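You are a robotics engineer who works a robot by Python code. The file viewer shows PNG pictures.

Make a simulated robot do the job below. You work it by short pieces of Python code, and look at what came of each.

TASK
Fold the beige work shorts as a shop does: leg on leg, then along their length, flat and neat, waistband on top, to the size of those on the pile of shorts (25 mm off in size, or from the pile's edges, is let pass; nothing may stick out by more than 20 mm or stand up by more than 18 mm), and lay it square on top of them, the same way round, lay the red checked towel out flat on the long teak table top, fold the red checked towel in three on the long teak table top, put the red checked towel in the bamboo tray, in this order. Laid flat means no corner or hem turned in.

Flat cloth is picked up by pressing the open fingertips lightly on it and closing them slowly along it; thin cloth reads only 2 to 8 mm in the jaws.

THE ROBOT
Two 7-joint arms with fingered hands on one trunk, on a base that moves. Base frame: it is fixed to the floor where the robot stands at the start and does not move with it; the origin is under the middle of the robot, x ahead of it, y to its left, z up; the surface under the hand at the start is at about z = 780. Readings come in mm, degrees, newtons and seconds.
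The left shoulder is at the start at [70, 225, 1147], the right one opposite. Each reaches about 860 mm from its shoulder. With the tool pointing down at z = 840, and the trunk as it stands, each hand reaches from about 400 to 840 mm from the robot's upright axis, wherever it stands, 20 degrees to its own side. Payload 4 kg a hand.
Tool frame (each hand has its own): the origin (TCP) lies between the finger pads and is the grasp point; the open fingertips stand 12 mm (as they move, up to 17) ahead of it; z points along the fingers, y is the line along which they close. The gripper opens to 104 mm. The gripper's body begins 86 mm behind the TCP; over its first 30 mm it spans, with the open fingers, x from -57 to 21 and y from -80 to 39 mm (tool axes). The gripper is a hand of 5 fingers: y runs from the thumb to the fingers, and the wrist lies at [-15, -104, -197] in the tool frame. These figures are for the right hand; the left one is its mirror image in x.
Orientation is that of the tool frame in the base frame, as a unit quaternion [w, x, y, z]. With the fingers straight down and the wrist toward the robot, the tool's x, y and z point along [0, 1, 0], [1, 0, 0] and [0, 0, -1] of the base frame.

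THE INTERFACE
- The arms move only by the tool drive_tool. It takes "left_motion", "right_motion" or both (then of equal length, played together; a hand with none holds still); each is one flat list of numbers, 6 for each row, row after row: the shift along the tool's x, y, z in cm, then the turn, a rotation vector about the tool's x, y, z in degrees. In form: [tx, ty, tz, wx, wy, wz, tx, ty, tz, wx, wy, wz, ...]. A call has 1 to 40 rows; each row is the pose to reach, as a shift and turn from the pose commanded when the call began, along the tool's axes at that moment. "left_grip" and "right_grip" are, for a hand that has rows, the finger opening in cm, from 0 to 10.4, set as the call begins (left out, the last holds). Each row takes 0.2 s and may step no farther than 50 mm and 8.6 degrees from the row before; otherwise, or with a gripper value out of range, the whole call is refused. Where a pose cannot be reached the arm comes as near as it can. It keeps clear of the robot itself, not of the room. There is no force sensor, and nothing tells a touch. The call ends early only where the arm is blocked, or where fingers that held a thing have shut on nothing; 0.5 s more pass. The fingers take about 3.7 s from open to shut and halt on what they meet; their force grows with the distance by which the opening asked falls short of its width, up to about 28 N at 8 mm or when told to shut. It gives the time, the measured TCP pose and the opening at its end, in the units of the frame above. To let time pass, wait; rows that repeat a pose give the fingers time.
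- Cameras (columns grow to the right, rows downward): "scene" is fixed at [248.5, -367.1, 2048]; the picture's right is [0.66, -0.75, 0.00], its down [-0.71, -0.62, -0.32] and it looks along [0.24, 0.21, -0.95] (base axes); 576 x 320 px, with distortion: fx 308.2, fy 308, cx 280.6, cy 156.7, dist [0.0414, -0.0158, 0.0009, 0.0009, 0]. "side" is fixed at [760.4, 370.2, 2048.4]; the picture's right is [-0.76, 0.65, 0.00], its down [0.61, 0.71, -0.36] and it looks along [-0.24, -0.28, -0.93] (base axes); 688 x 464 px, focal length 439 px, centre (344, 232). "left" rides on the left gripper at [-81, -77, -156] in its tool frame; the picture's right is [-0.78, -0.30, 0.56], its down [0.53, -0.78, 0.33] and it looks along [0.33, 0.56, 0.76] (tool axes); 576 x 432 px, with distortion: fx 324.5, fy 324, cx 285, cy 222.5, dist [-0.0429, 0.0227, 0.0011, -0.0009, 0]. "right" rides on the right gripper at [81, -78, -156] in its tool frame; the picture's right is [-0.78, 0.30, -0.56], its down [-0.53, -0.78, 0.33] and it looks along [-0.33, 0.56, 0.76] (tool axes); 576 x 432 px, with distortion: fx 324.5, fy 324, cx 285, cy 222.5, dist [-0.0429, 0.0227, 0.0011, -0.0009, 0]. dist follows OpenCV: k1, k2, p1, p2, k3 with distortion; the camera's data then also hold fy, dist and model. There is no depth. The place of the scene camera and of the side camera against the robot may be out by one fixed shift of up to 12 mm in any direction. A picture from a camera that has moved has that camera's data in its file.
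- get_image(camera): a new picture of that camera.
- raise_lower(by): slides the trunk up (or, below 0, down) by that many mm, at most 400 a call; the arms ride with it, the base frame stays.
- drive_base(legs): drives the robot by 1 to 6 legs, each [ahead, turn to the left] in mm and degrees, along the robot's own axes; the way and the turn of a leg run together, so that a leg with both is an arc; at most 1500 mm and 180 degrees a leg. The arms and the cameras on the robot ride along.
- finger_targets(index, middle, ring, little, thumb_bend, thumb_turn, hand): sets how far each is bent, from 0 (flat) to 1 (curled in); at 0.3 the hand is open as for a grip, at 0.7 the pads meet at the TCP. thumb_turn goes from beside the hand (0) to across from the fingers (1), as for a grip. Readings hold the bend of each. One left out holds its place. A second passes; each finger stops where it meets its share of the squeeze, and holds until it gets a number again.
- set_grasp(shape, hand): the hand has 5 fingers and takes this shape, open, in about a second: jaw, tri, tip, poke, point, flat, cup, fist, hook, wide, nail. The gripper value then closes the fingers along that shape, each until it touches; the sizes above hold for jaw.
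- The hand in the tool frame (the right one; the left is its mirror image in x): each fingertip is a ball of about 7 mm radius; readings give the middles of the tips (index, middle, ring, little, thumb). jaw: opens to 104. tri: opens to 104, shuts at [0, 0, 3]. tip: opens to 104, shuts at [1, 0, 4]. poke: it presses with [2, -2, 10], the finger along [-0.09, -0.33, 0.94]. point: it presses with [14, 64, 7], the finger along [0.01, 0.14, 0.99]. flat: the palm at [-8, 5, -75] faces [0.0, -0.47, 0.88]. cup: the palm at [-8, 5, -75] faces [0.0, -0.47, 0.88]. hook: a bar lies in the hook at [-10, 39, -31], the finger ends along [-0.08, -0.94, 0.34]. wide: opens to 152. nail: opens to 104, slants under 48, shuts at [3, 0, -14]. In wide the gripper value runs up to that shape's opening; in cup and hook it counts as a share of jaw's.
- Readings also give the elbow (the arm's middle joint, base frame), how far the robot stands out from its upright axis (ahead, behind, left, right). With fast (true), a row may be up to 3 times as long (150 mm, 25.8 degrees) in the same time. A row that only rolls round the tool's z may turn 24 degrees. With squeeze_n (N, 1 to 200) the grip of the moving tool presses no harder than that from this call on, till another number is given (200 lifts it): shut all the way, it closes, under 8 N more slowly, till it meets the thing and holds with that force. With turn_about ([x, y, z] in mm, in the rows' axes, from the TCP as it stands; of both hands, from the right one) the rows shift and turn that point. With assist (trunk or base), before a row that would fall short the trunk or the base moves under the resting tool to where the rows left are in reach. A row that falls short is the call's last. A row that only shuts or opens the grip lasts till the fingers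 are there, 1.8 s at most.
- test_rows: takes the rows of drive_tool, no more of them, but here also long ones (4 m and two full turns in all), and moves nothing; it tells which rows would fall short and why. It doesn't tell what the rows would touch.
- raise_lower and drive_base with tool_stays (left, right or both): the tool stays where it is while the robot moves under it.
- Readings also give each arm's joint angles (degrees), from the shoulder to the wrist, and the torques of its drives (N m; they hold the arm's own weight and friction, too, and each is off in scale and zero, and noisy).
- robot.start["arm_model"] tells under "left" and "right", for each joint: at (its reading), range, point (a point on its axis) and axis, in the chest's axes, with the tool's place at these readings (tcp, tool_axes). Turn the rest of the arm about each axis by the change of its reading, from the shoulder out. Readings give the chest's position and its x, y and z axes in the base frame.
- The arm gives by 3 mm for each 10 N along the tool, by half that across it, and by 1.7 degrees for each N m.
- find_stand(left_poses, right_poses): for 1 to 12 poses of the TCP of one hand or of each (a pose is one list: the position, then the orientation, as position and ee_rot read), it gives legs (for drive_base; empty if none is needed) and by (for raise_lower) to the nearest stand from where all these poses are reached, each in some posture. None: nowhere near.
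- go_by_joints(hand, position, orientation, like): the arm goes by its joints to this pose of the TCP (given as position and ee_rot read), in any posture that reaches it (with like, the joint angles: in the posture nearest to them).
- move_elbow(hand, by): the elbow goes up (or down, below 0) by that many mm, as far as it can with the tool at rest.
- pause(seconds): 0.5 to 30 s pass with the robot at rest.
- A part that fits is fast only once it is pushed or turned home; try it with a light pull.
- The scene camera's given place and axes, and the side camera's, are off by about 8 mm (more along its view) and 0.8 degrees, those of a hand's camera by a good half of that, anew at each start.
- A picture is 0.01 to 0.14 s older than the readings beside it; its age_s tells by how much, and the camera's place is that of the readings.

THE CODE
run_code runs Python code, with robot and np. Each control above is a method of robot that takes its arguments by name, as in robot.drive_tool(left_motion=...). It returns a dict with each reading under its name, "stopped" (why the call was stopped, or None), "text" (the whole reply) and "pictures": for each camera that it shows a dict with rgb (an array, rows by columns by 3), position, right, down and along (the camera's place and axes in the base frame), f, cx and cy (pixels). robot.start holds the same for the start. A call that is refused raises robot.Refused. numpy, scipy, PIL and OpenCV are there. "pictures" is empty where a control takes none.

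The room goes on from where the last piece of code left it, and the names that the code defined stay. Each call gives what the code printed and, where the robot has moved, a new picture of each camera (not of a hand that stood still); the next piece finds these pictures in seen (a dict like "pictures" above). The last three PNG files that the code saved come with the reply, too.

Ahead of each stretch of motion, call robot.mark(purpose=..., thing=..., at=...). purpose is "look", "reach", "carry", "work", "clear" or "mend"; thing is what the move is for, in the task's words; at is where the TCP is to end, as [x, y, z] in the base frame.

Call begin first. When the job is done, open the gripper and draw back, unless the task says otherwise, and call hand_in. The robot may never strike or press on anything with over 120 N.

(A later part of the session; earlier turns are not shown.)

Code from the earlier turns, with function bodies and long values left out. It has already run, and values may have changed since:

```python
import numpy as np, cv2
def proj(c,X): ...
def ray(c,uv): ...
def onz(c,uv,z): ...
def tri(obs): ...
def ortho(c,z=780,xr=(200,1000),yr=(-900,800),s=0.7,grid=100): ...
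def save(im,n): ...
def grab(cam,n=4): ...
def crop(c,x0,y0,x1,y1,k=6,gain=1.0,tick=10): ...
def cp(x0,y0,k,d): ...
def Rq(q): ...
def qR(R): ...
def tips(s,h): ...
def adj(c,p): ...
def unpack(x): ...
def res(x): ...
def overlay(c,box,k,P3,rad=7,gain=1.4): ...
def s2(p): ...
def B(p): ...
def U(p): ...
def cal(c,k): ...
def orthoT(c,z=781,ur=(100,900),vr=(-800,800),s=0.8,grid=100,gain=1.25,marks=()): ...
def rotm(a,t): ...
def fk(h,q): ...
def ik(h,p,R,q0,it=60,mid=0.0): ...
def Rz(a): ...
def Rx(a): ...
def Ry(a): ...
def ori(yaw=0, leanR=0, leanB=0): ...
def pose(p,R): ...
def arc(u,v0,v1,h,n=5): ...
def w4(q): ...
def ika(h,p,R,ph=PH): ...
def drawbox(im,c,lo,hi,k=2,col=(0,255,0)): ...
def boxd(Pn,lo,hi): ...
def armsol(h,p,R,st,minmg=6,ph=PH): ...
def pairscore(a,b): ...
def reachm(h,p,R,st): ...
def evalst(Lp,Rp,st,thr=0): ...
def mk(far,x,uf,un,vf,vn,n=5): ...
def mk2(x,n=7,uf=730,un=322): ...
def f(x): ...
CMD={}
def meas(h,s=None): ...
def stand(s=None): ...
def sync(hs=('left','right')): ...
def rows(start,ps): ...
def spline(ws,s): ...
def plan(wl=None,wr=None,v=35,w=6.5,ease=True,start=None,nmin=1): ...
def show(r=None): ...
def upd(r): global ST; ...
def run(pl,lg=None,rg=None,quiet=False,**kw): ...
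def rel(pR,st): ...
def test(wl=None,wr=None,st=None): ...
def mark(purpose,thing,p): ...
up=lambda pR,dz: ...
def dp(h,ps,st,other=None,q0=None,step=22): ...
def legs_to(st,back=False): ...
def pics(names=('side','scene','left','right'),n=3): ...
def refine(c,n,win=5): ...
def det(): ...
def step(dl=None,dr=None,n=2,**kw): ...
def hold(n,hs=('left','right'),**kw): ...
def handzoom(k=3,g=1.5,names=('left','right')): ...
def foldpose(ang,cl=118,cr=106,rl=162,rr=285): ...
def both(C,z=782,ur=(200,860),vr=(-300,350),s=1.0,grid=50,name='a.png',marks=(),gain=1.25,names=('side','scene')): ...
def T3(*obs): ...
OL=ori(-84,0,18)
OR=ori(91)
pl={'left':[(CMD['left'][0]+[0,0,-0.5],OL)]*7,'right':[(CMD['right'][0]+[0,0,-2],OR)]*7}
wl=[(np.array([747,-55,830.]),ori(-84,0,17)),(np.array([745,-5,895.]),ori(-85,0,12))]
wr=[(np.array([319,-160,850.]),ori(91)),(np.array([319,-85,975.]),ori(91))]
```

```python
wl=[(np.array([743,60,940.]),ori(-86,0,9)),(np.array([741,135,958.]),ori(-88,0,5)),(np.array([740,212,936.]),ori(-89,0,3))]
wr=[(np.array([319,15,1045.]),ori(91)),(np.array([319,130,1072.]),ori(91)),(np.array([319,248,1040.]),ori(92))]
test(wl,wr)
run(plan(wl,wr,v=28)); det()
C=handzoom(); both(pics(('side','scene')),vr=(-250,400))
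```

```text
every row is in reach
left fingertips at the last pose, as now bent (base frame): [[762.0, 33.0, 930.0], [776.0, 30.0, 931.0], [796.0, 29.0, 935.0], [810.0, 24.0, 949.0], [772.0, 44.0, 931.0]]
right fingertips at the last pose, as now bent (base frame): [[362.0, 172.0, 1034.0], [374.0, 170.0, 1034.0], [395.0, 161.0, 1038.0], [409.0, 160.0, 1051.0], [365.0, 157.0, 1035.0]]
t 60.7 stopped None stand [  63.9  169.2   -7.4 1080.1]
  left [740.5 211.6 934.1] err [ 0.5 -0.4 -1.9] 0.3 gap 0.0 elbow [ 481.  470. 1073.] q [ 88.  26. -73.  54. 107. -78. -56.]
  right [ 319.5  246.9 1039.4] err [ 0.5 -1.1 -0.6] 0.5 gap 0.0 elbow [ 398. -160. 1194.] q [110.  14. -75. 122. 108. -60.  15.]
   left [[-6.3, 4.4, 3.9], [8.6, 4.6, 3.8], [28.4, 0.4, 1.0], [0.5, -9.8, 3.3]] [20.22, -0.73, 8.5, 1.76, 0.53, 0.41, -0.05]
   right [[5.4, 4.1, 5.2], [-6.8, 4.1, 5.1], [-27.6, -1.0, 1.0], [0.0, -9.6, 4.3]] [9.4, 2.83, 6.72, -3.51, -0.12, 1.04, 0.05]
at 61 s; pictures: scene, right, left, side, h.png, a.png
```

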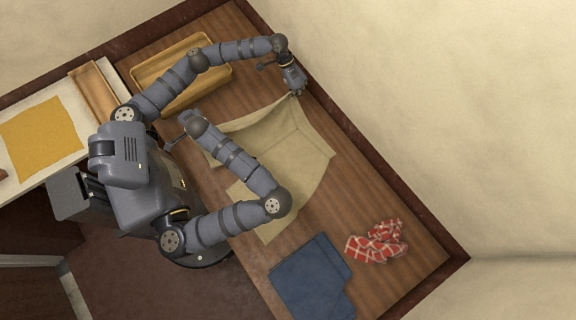

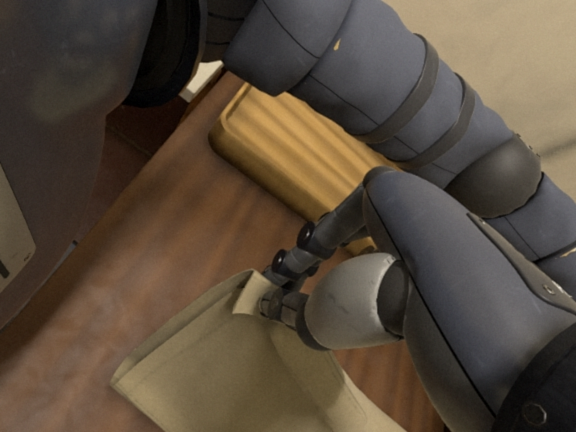

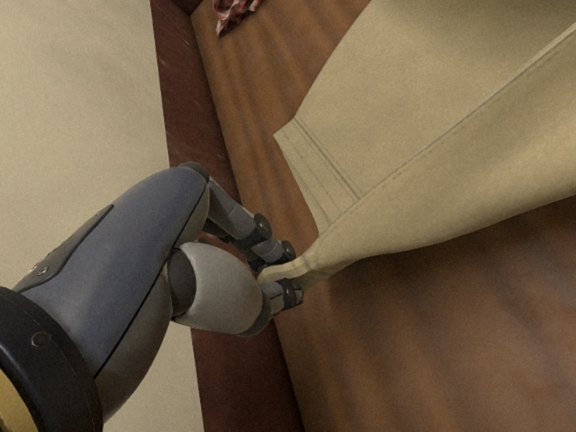

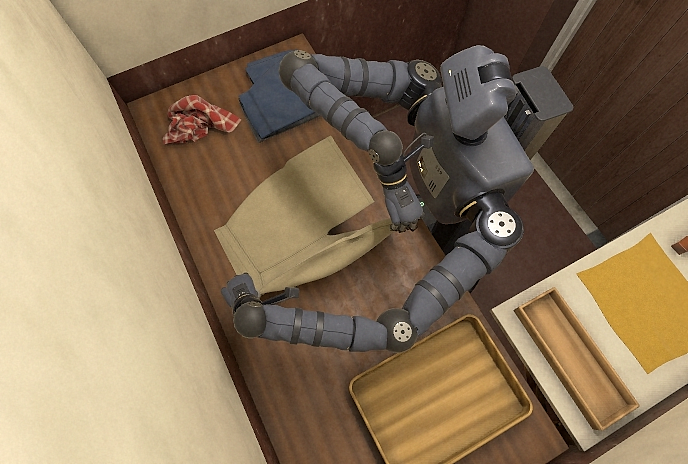

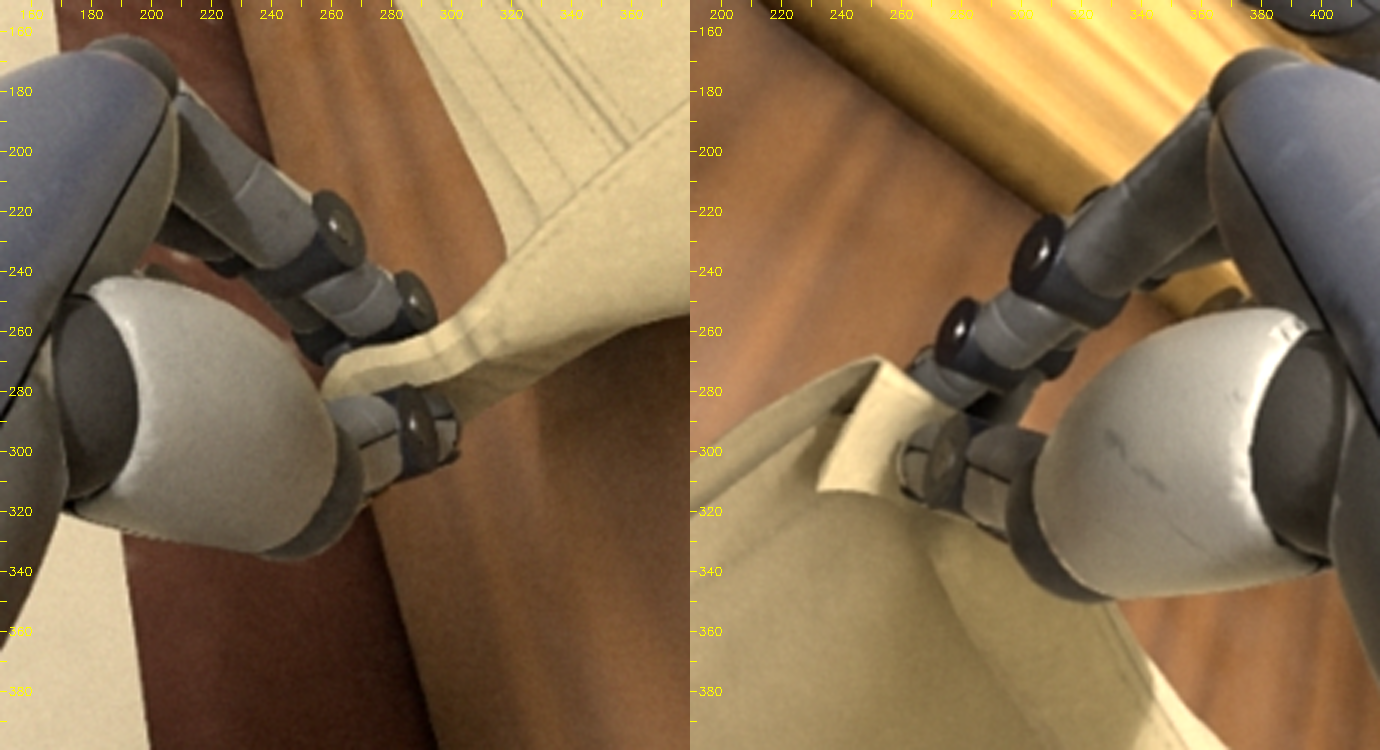

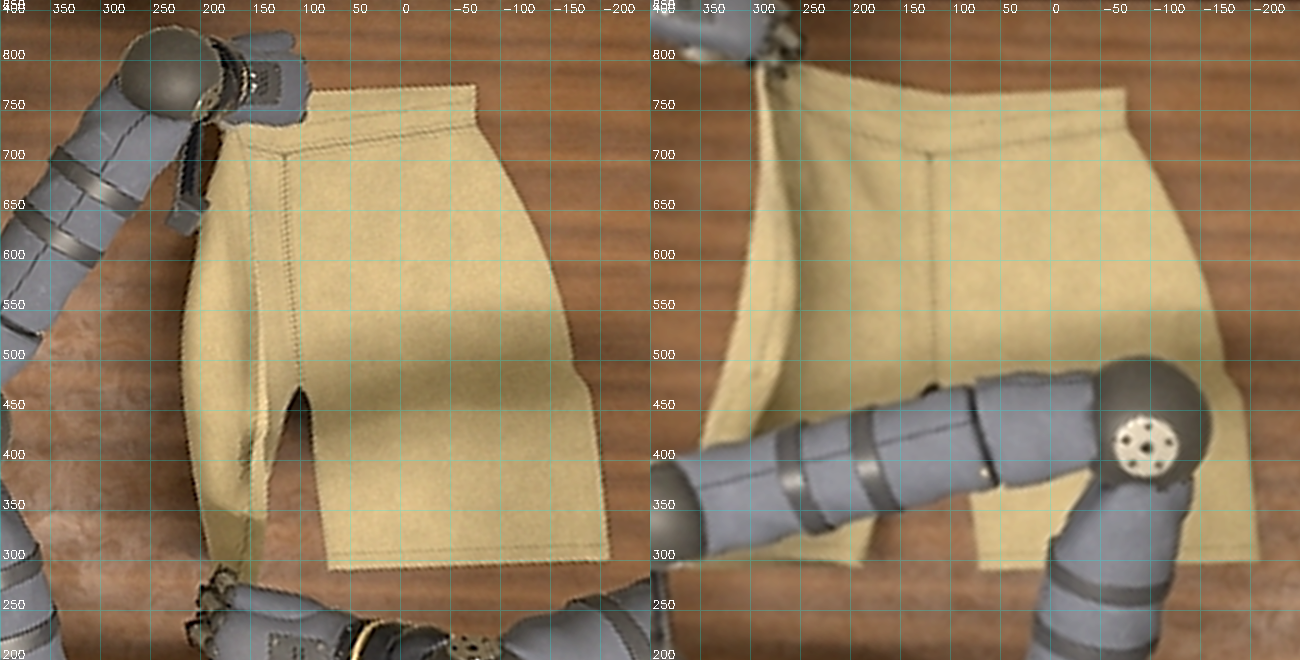

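```python
C=pics()
save(crop(C['right'],90,240,420,432,4,1.6),'a.png')
save(np.hstack([crop(C['scene'],180,90,320,215,5,1.3),crop(C['side'],250,195,425,320,5,1.3)]),'c.png')
```

```text
at 61 s; pictures: a.png, c.png
```

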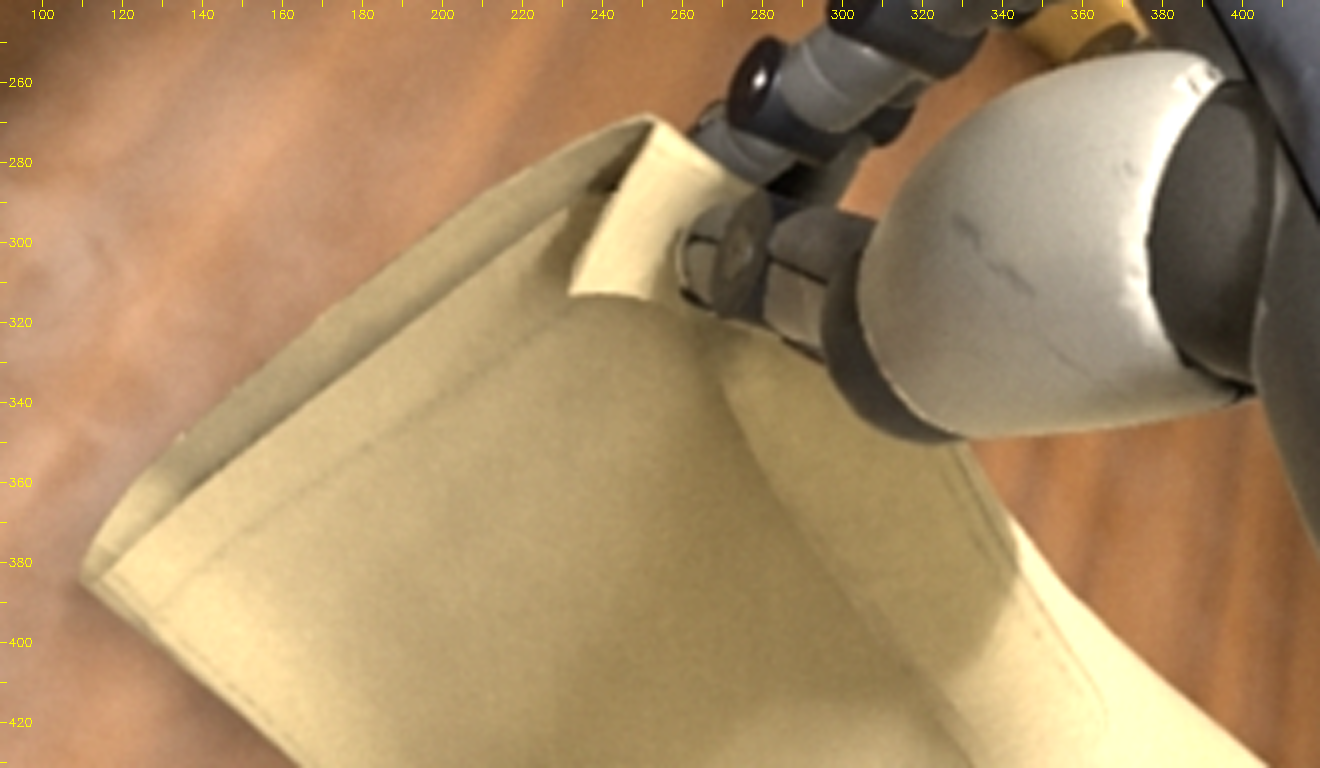

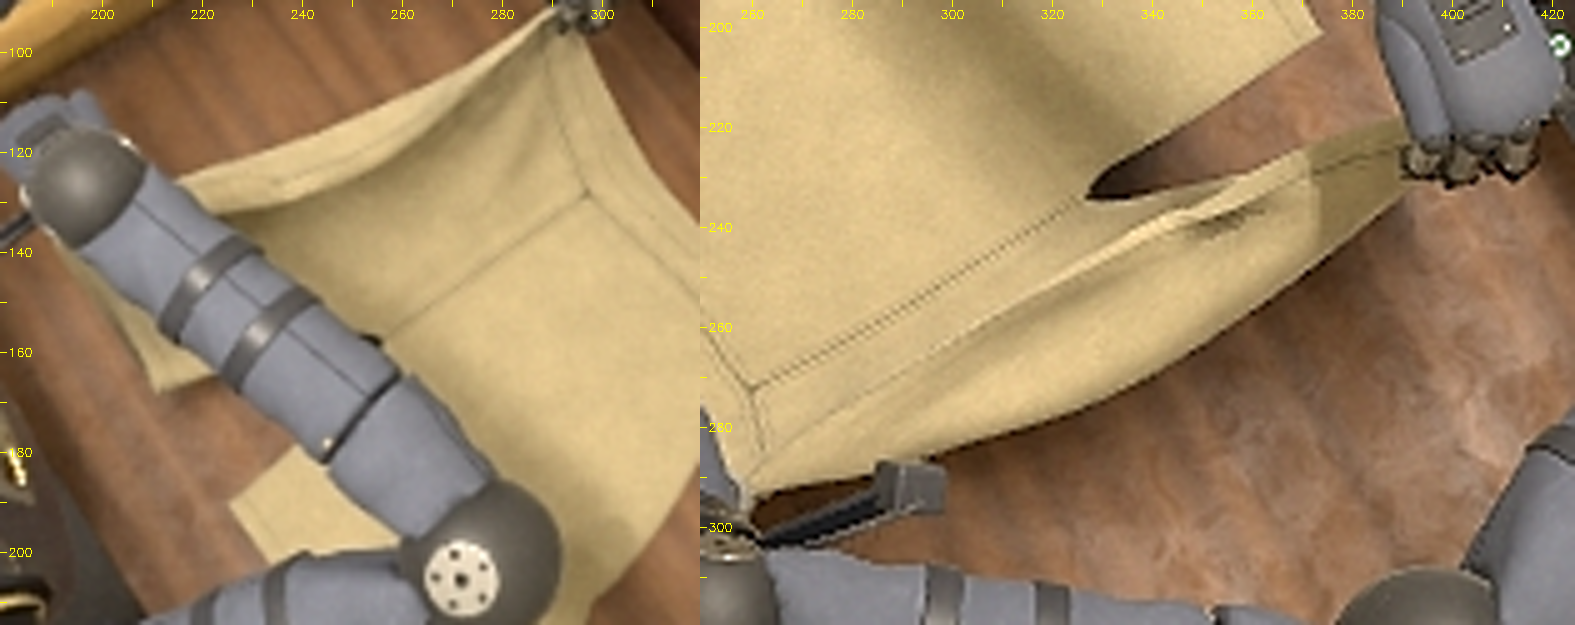

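```python
X=T3((C['right'],(114,383)),(C['scene'],(211,167.5))); print(np.linalg.norm(X-np.array([300,247,1035])))
mark('work','beige work shorts',[745,-40,800])
wl=[(np.array([741,165,942.]),ori(-88,0,4)),(np.array([742,118,942.]),ori(-87,0,6)),(np.array([744,55,895.]),ori(-86,0,9)),(np.array([745,-15,822.]),ori(-85,0,12))]
wr=[(np.array([319,180,1050.]),ori(92)),(np.array([319,105,1046.]),ori(91)),(np.array([320,0,960.]),ori(91)),(np.array([320,-115,838.]),ori(91))]
test(wl,wr)
run(plan(wl,wr,v=28)); det()
C=pics(); both(C,vr=(-300,350))
```

```text
[295.1 173.3 826.7] [1.6, 1.6]
221.03051809411355
every row is in reach
left fingertips at the last pose, as now bent (base frame): [[715.0, -190.0, 815.0], [730.0, -192.0, 818.0], [749.0, -191.0, 825.0], [761.0, -194.0, 841.0], [725.0, -178.0, 818.0]]
right fingertips at the last pose, as now bent (base frame): [[278.0, -180.0, 830.0], [290.0, -182.0, 830.0], [310.0, -192.0, 834.0], [325.0, -192.0, 847.0], [281.0, -195.0, 831.0]]
t 65.1 stopped None stand [  63.7  169.    -7.4 1079.1]
  left [745.2 -15.5 820.8] err [ 0.2 -0.5 -1.2] 0.1 gap 0.0 elbow [ 476.  294. 1028.] q [ 80.  -5. -78.  33.  94. -54. -51.]
  right [ 318.3 -115.2  835.5] err [-1.7 -0.2 -2.5] 0.3 gap 0.0 elbow [  81. -393. 1075.] q [ 67.  90. -77. 135. 116. -62. -64.]
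   left [[-6.3, 4.4, 3.9], [8.6, 4.6, 3.8], [28.4, 0.4, 1.0], [0.5, -9.8, 3.3]] [20.37, -1.33, 6.91, 2.31, 0.29, 0.71, -0.1]
   right [[5.4, 4.1, 5.2], [-6.8, 4.1, 5.1], [-27.6, -1.0, 1.0], [0.0, -9.6, 4.3]] [4.19, 6.68, 5.66, 1.78, 0.73, 0.28, 0.06]
at 65 s; pictures: scene, right, left, side, a.png
```

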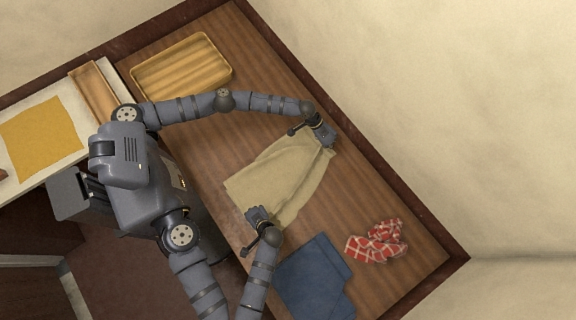

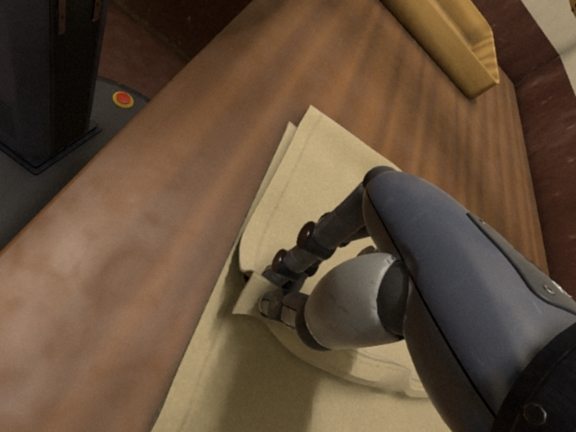

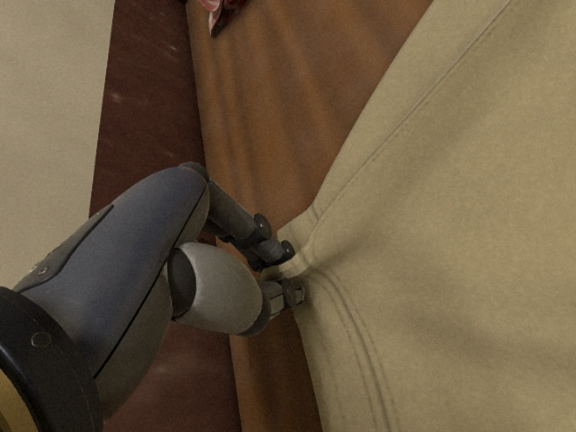

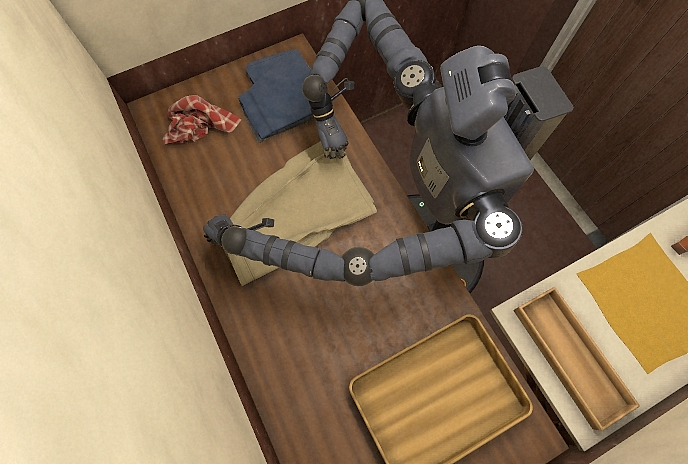

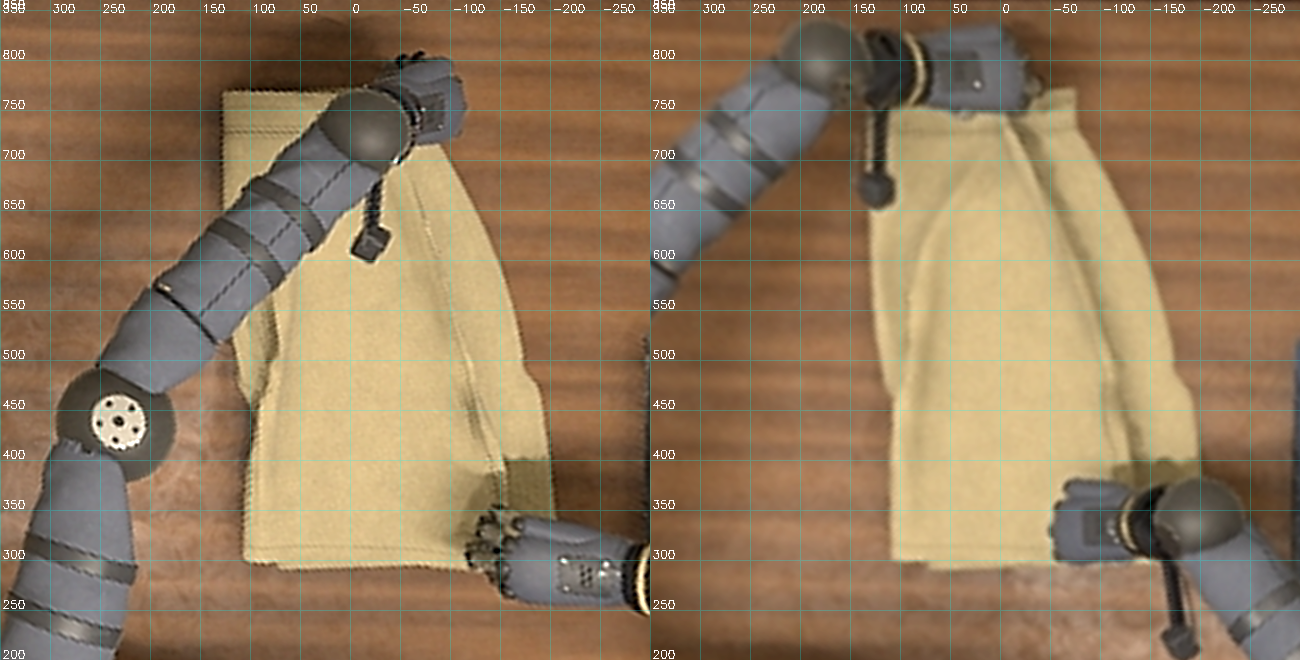

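```python
wl=[(np.array([745,-32,808.]),ori(-85,0,14)),(np.array([745,-43,801.]),ori(-85,0,15))]
wr=[(np.array([319,-130,815.]),ori(91,-3)),(np.array([318,-139,801.]),ori(91,-6))]
run(plan(wl,wr,v=12)); det()
C=pics(); both(C,vr=(-300,350)); save(np.hstack([crop(C['left'],200,100,500,432,2,1.4),crop(C['right'],160,60,480,392,2,1.4)]),'b.png')
```

```text
t 66.5 stopped None stand [  63.4  169.3   -7.4 1079.2]
  left [744.7 -43.5 800.5] err [-0.3 -0.5 -0.5] 0.1 gap 0.0 elbow [ 464.  262. 1020.] q [ 79. -11. -78.  26.  92. -49. -54.]
  right [ 316.5 -138.2  799.3] err [-1.5  0.8 -1.7] 0.6 gap 0.0 elbow [  82. -393. 1073.] q [ 63.  90. -80. 134. 107. -61. -64.]
   left [[-6.3, 4.4, 3.9], [8.6, 4.6, 3.8], [28.4, 0.4, 1.0], [0.5, -9.8, 3.3]] [19.76, -1.65, 6.23, 2.94, 0.38, 0.72, 0.0]
   right [[5.4, 4.1, 5.2], [-6.8, 4.1, 5.1], [-28.3, -1.5, -0.8], [0.0, -9.6, 4.3]] [3.42, 8.45, 4.93, 1.64, 0.39, 0.09, 0.01]
at 67 s; pictures: scene, right, left, side, a.png, b.png
```

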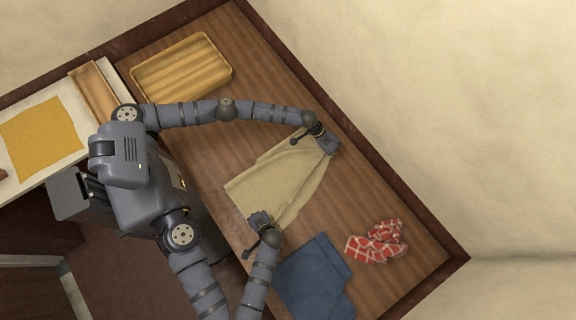

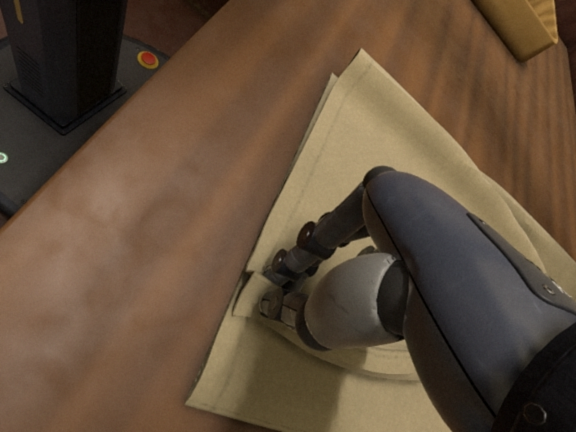

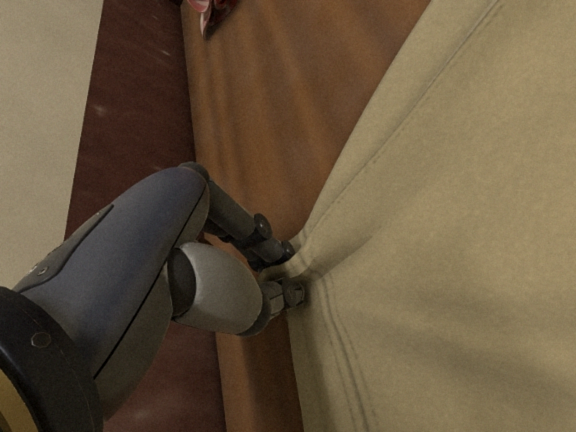

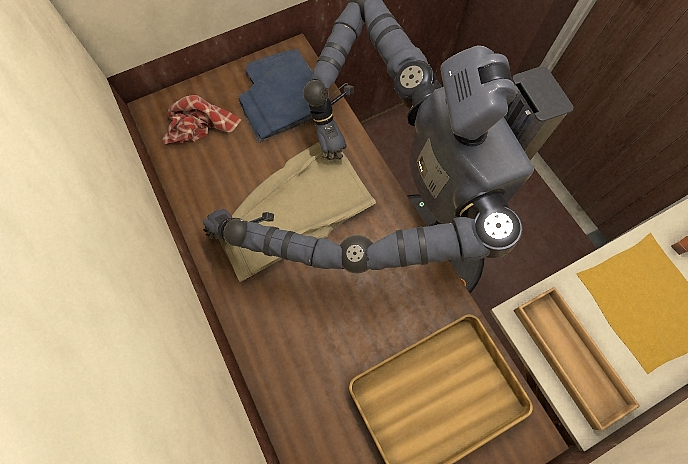

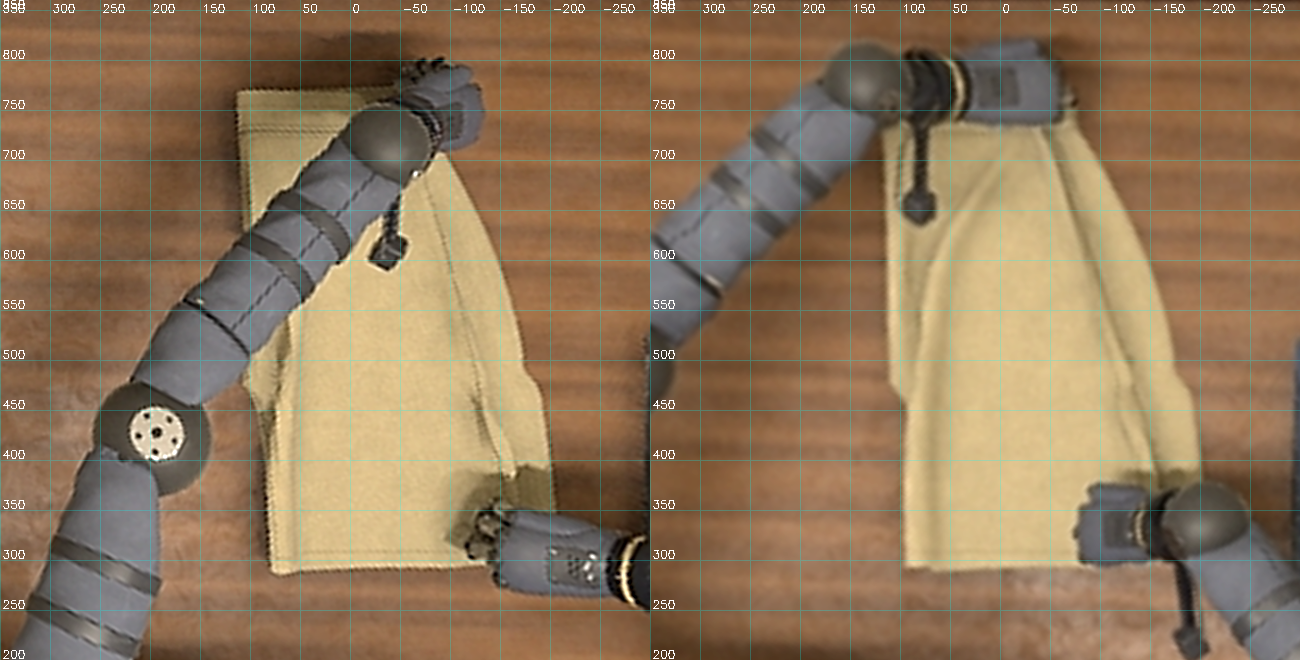

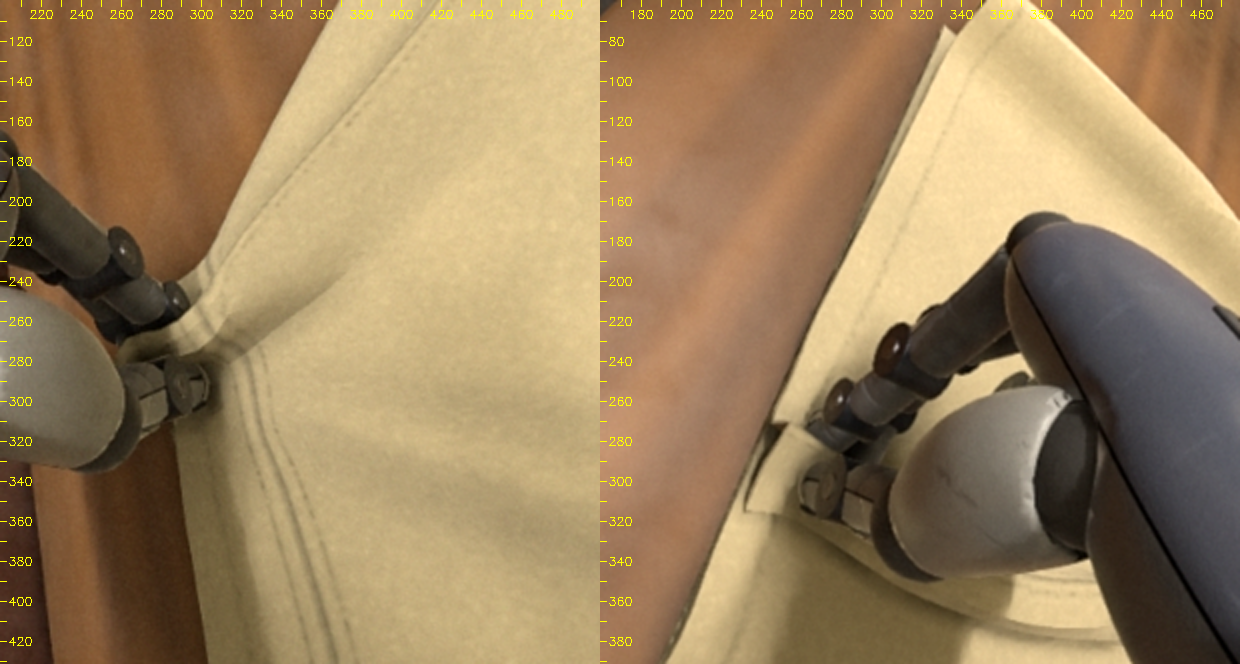

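```python
mark('work','beige work shorts',[318,-200,799])
OR=ori(91,-6); OL=ori(-85,0,16)
offs=[1,3,7,12,18,24,30,36,42,48,54,58]
pl={'right':[(np.array([318,-139-o,799.3]),OR) for o in offs],
    'left':[(np.array([745,-43-o,801.5]),OL) for o in [0,1,3,5,8,11,14,17,19,21,22,22]]}
run(pl,lg=46,rg=24); det()
C=pics(); both(C,vr=(-300,350)); save(np.hstack([crop(C['left'],200,100,500,432,2,1.4),crop(C['right'],160,40,480,372,2,1.4)]),'b.png')
```

```text
t 70.0 stopped None stand [  63.6  169.5   -7.4 1079.1]
  left [745.  -65.3 800.8] err [-0.  -0.3 -0.7] 0.1 gap 46.2 elbow [ 440.  210. 1034.] q [ 82. -21. -92.   9. 113. -48. -64.]
  right [ 316.3 -195.9  796.9] err [-1.7  1.1 -2.4] 0.6 gap 24.6 elbow [  54. -390. 1087.] q [ 62.  95. -79. 126. 114. -65. -77.]
   left [[-5.7, 30.6, 4.1], [10.8, 29.9, 4.2], [27.6, 31.0, 0.5], [0.2, -30.9, 2.1]] [19.73, -1.65, 4.36, 1.41, 0.23, 0.54, 0.07]
   right [[5.1, 17.9, 2.9], [-11.1, 19.7, 3.8], [-27.9, 20.2, 0.0], [0.0, -19.8, 3.1]] [3.63, 8.69, 5.26, 0.69, -0.22, -0.17, 0.08]
at 70 s; pictures: scene, right, left, side, a.png, b.png
```

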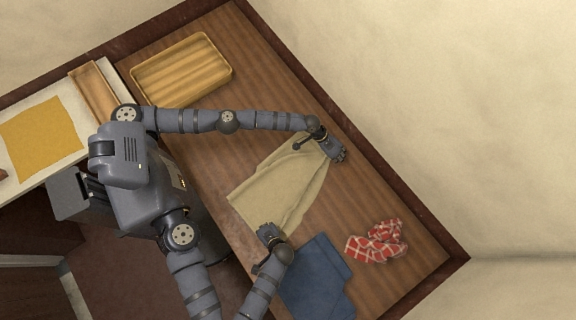

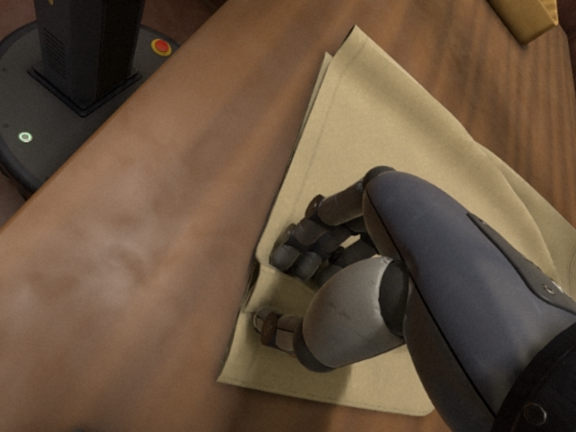

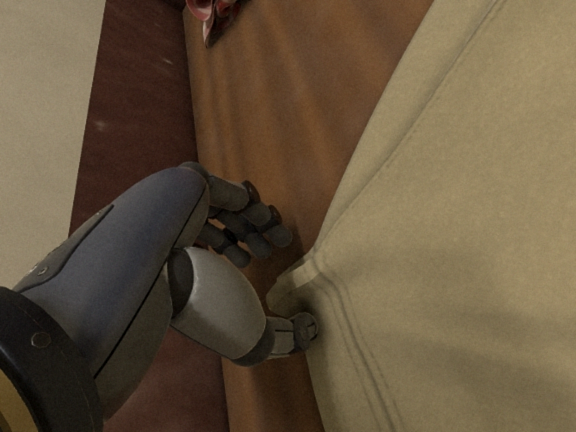

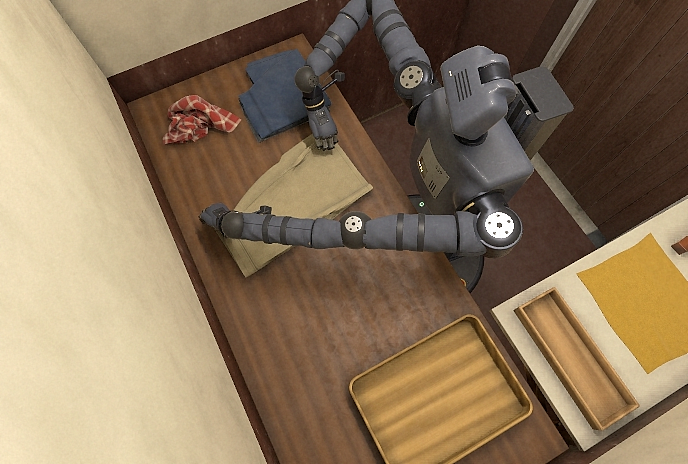

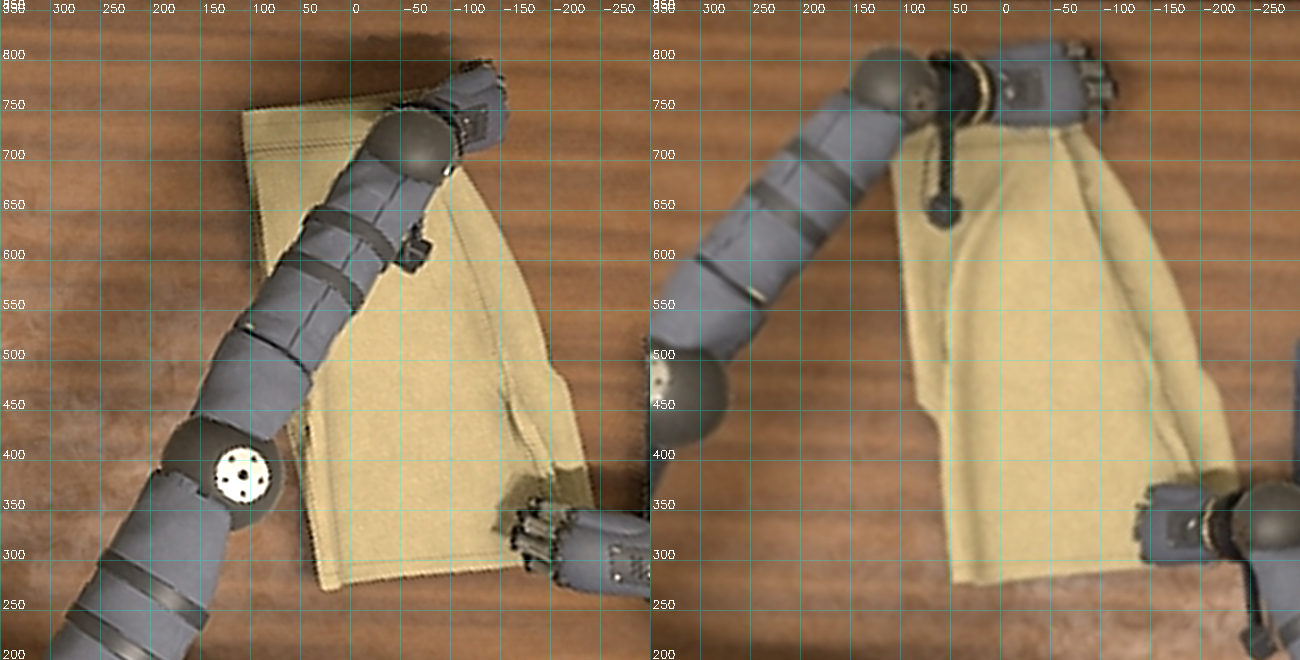

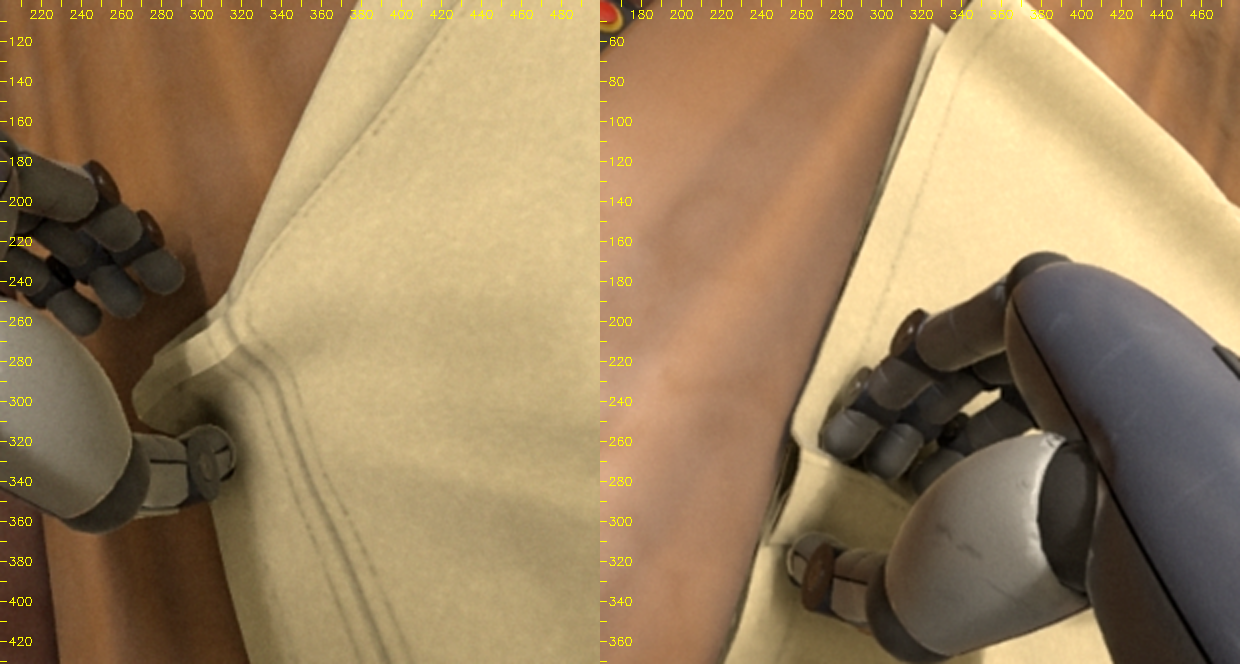

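```python
wl=[(np.array([748,-90,799.]),ori(-80,0,24)),(np.array([750,-122,799.]),ori(-76,0,30))]
wl2=[(np.array([725,-115,850.]),ori(-66,0,26)),(np.array([600,20,860.]),ori(-35,0,10))]
test(wl+wl2)
mark('work','beige work shorts',[750,-122,799])
pl=plan(wl,v=10,ease=False); 
run(pl); det()
mark('reach','beige work shorts',[500,70,800])
run(plan(wl2,v=30),lg=8)
C=pics(); both(C,vr=(-300,350))
```

```text
left hand would fall short: row 2 (row 2: the arm would meet the robot's body; short by 4.0 mm and 1.0 degrees; another posture of the arm reaches the last pose; with assist the robot looks for a place from which the rows are in reach)
left fingertips at the last pose, as now bent (base frame): [[604.0, -146.0, 858.0], [617.0, -134.0, 860.0], [629.0, -124.0, 866.0], [639.0, -115.0, 879.0], [569.0, -96.0, 851.0]]
t 71.6 stopped None stand [  63.3  169.3   -7.4 1080.4]
  left [ 749.7 -120.3  799.9] err [-0.3  1.7  0.9] 0.4 gap 46.2 elbow [ 438.  209. 1024.] q [ 80. -21. -99.  22.  86. -28. -32.]
  right [ 316.2 -196.4  797.3] err [-1.8  0.6 -2. ] 0.5 gap 23.9 elbow [  55. -390. 1088.] q [ 62.  95. -79. 126. 114. -65. -77.]
   left [[-5.7, 30.6, 4.1], [10.8, 29.9, 4.2], [27.6, 31.0, 0.5], [1.6, -31.3, 3.2]] [17.37, -2.45, 5.42, 1.03, 0.09, 1.01, 0.12]
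   right [[6.1, 19.6, 4.2], [-11.1, 19.1, 4.3], [-27.9, 20.2, 0.0], [0.0, -19.8, 3.1]] [4.04, 8.12, 5.07, 1.39, 0.47, -0.05, 0.01]
t 74.5 stopped None stand [  63.5  169.2   -7.4 1078.2]
  left [601.4  22.8 861. ] err [1.4 2.8 1. ] 0.2 gap 7.1 elbow [ 491.  406. 1051.] q [ 85.  15. -91. 101.  42. -71.  64.]
  right [ 315.9 -196.6  797.4] err [-2.1  0.4 -1.9] 0.6 gap 23.5 elbow [  54. -390. 1086.] q [ 62.  95. -79. 126. 114. -65. -77.]
at 74 s; pictures: scene, left, side, a.png
```

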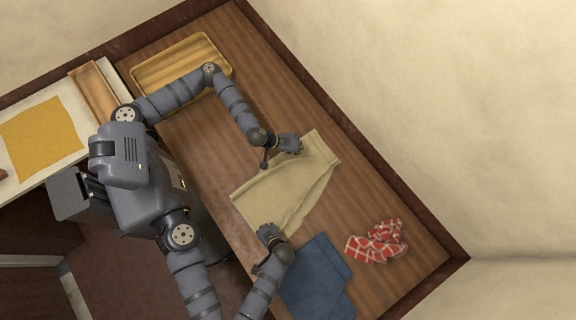

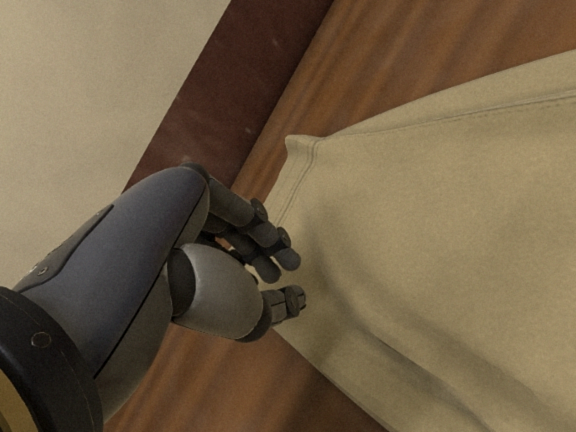

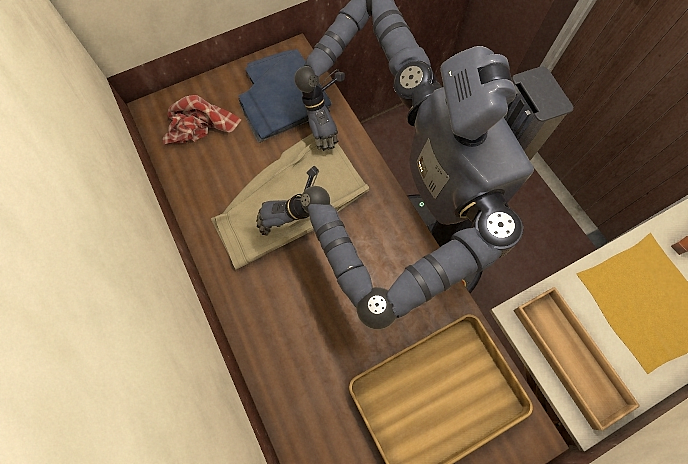

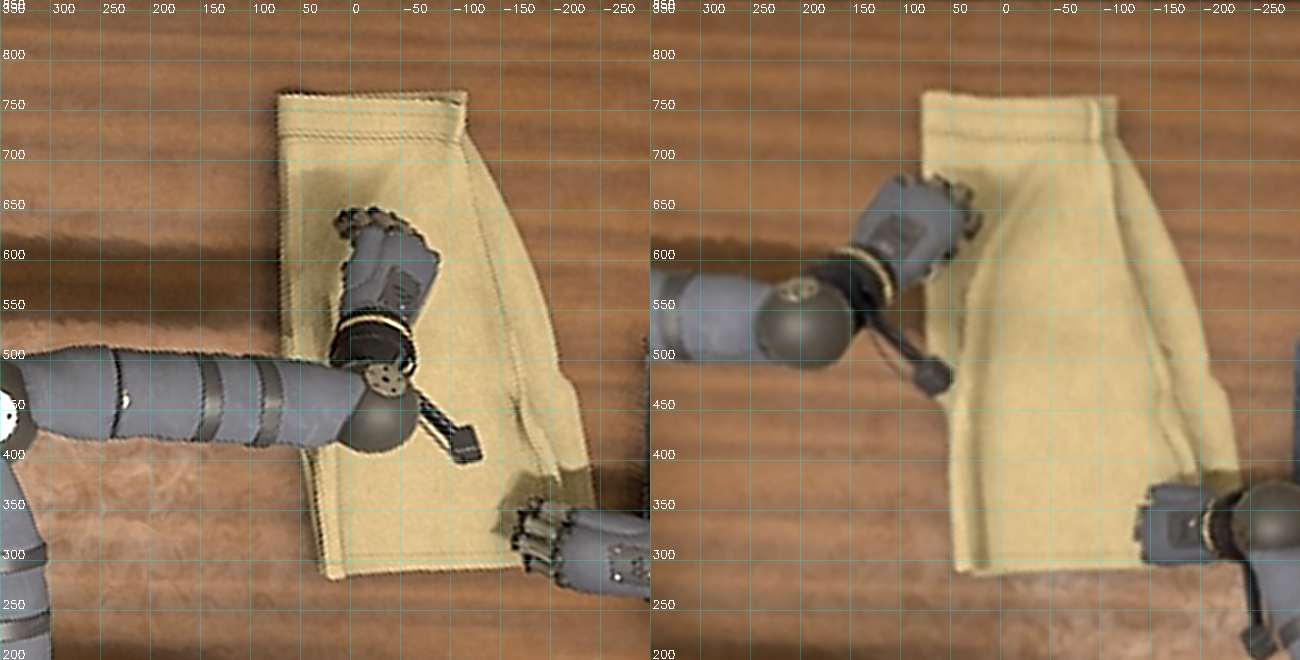

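```python
C=pics(n=6)
save(crop(C['right'],205,215,345,400,7,1.6),'a.png')
save(crop(C['left'],240,30,576,432,3,1.5),'b.png')
save(np.hstack([crop(C['scene'],220,120,350,260,5,1.3),crop(C['side'],205,130,380,270,5,1.3)]),'c.png')
```

```text
at 74 s; pictures: a.png, b.png, c.png
```

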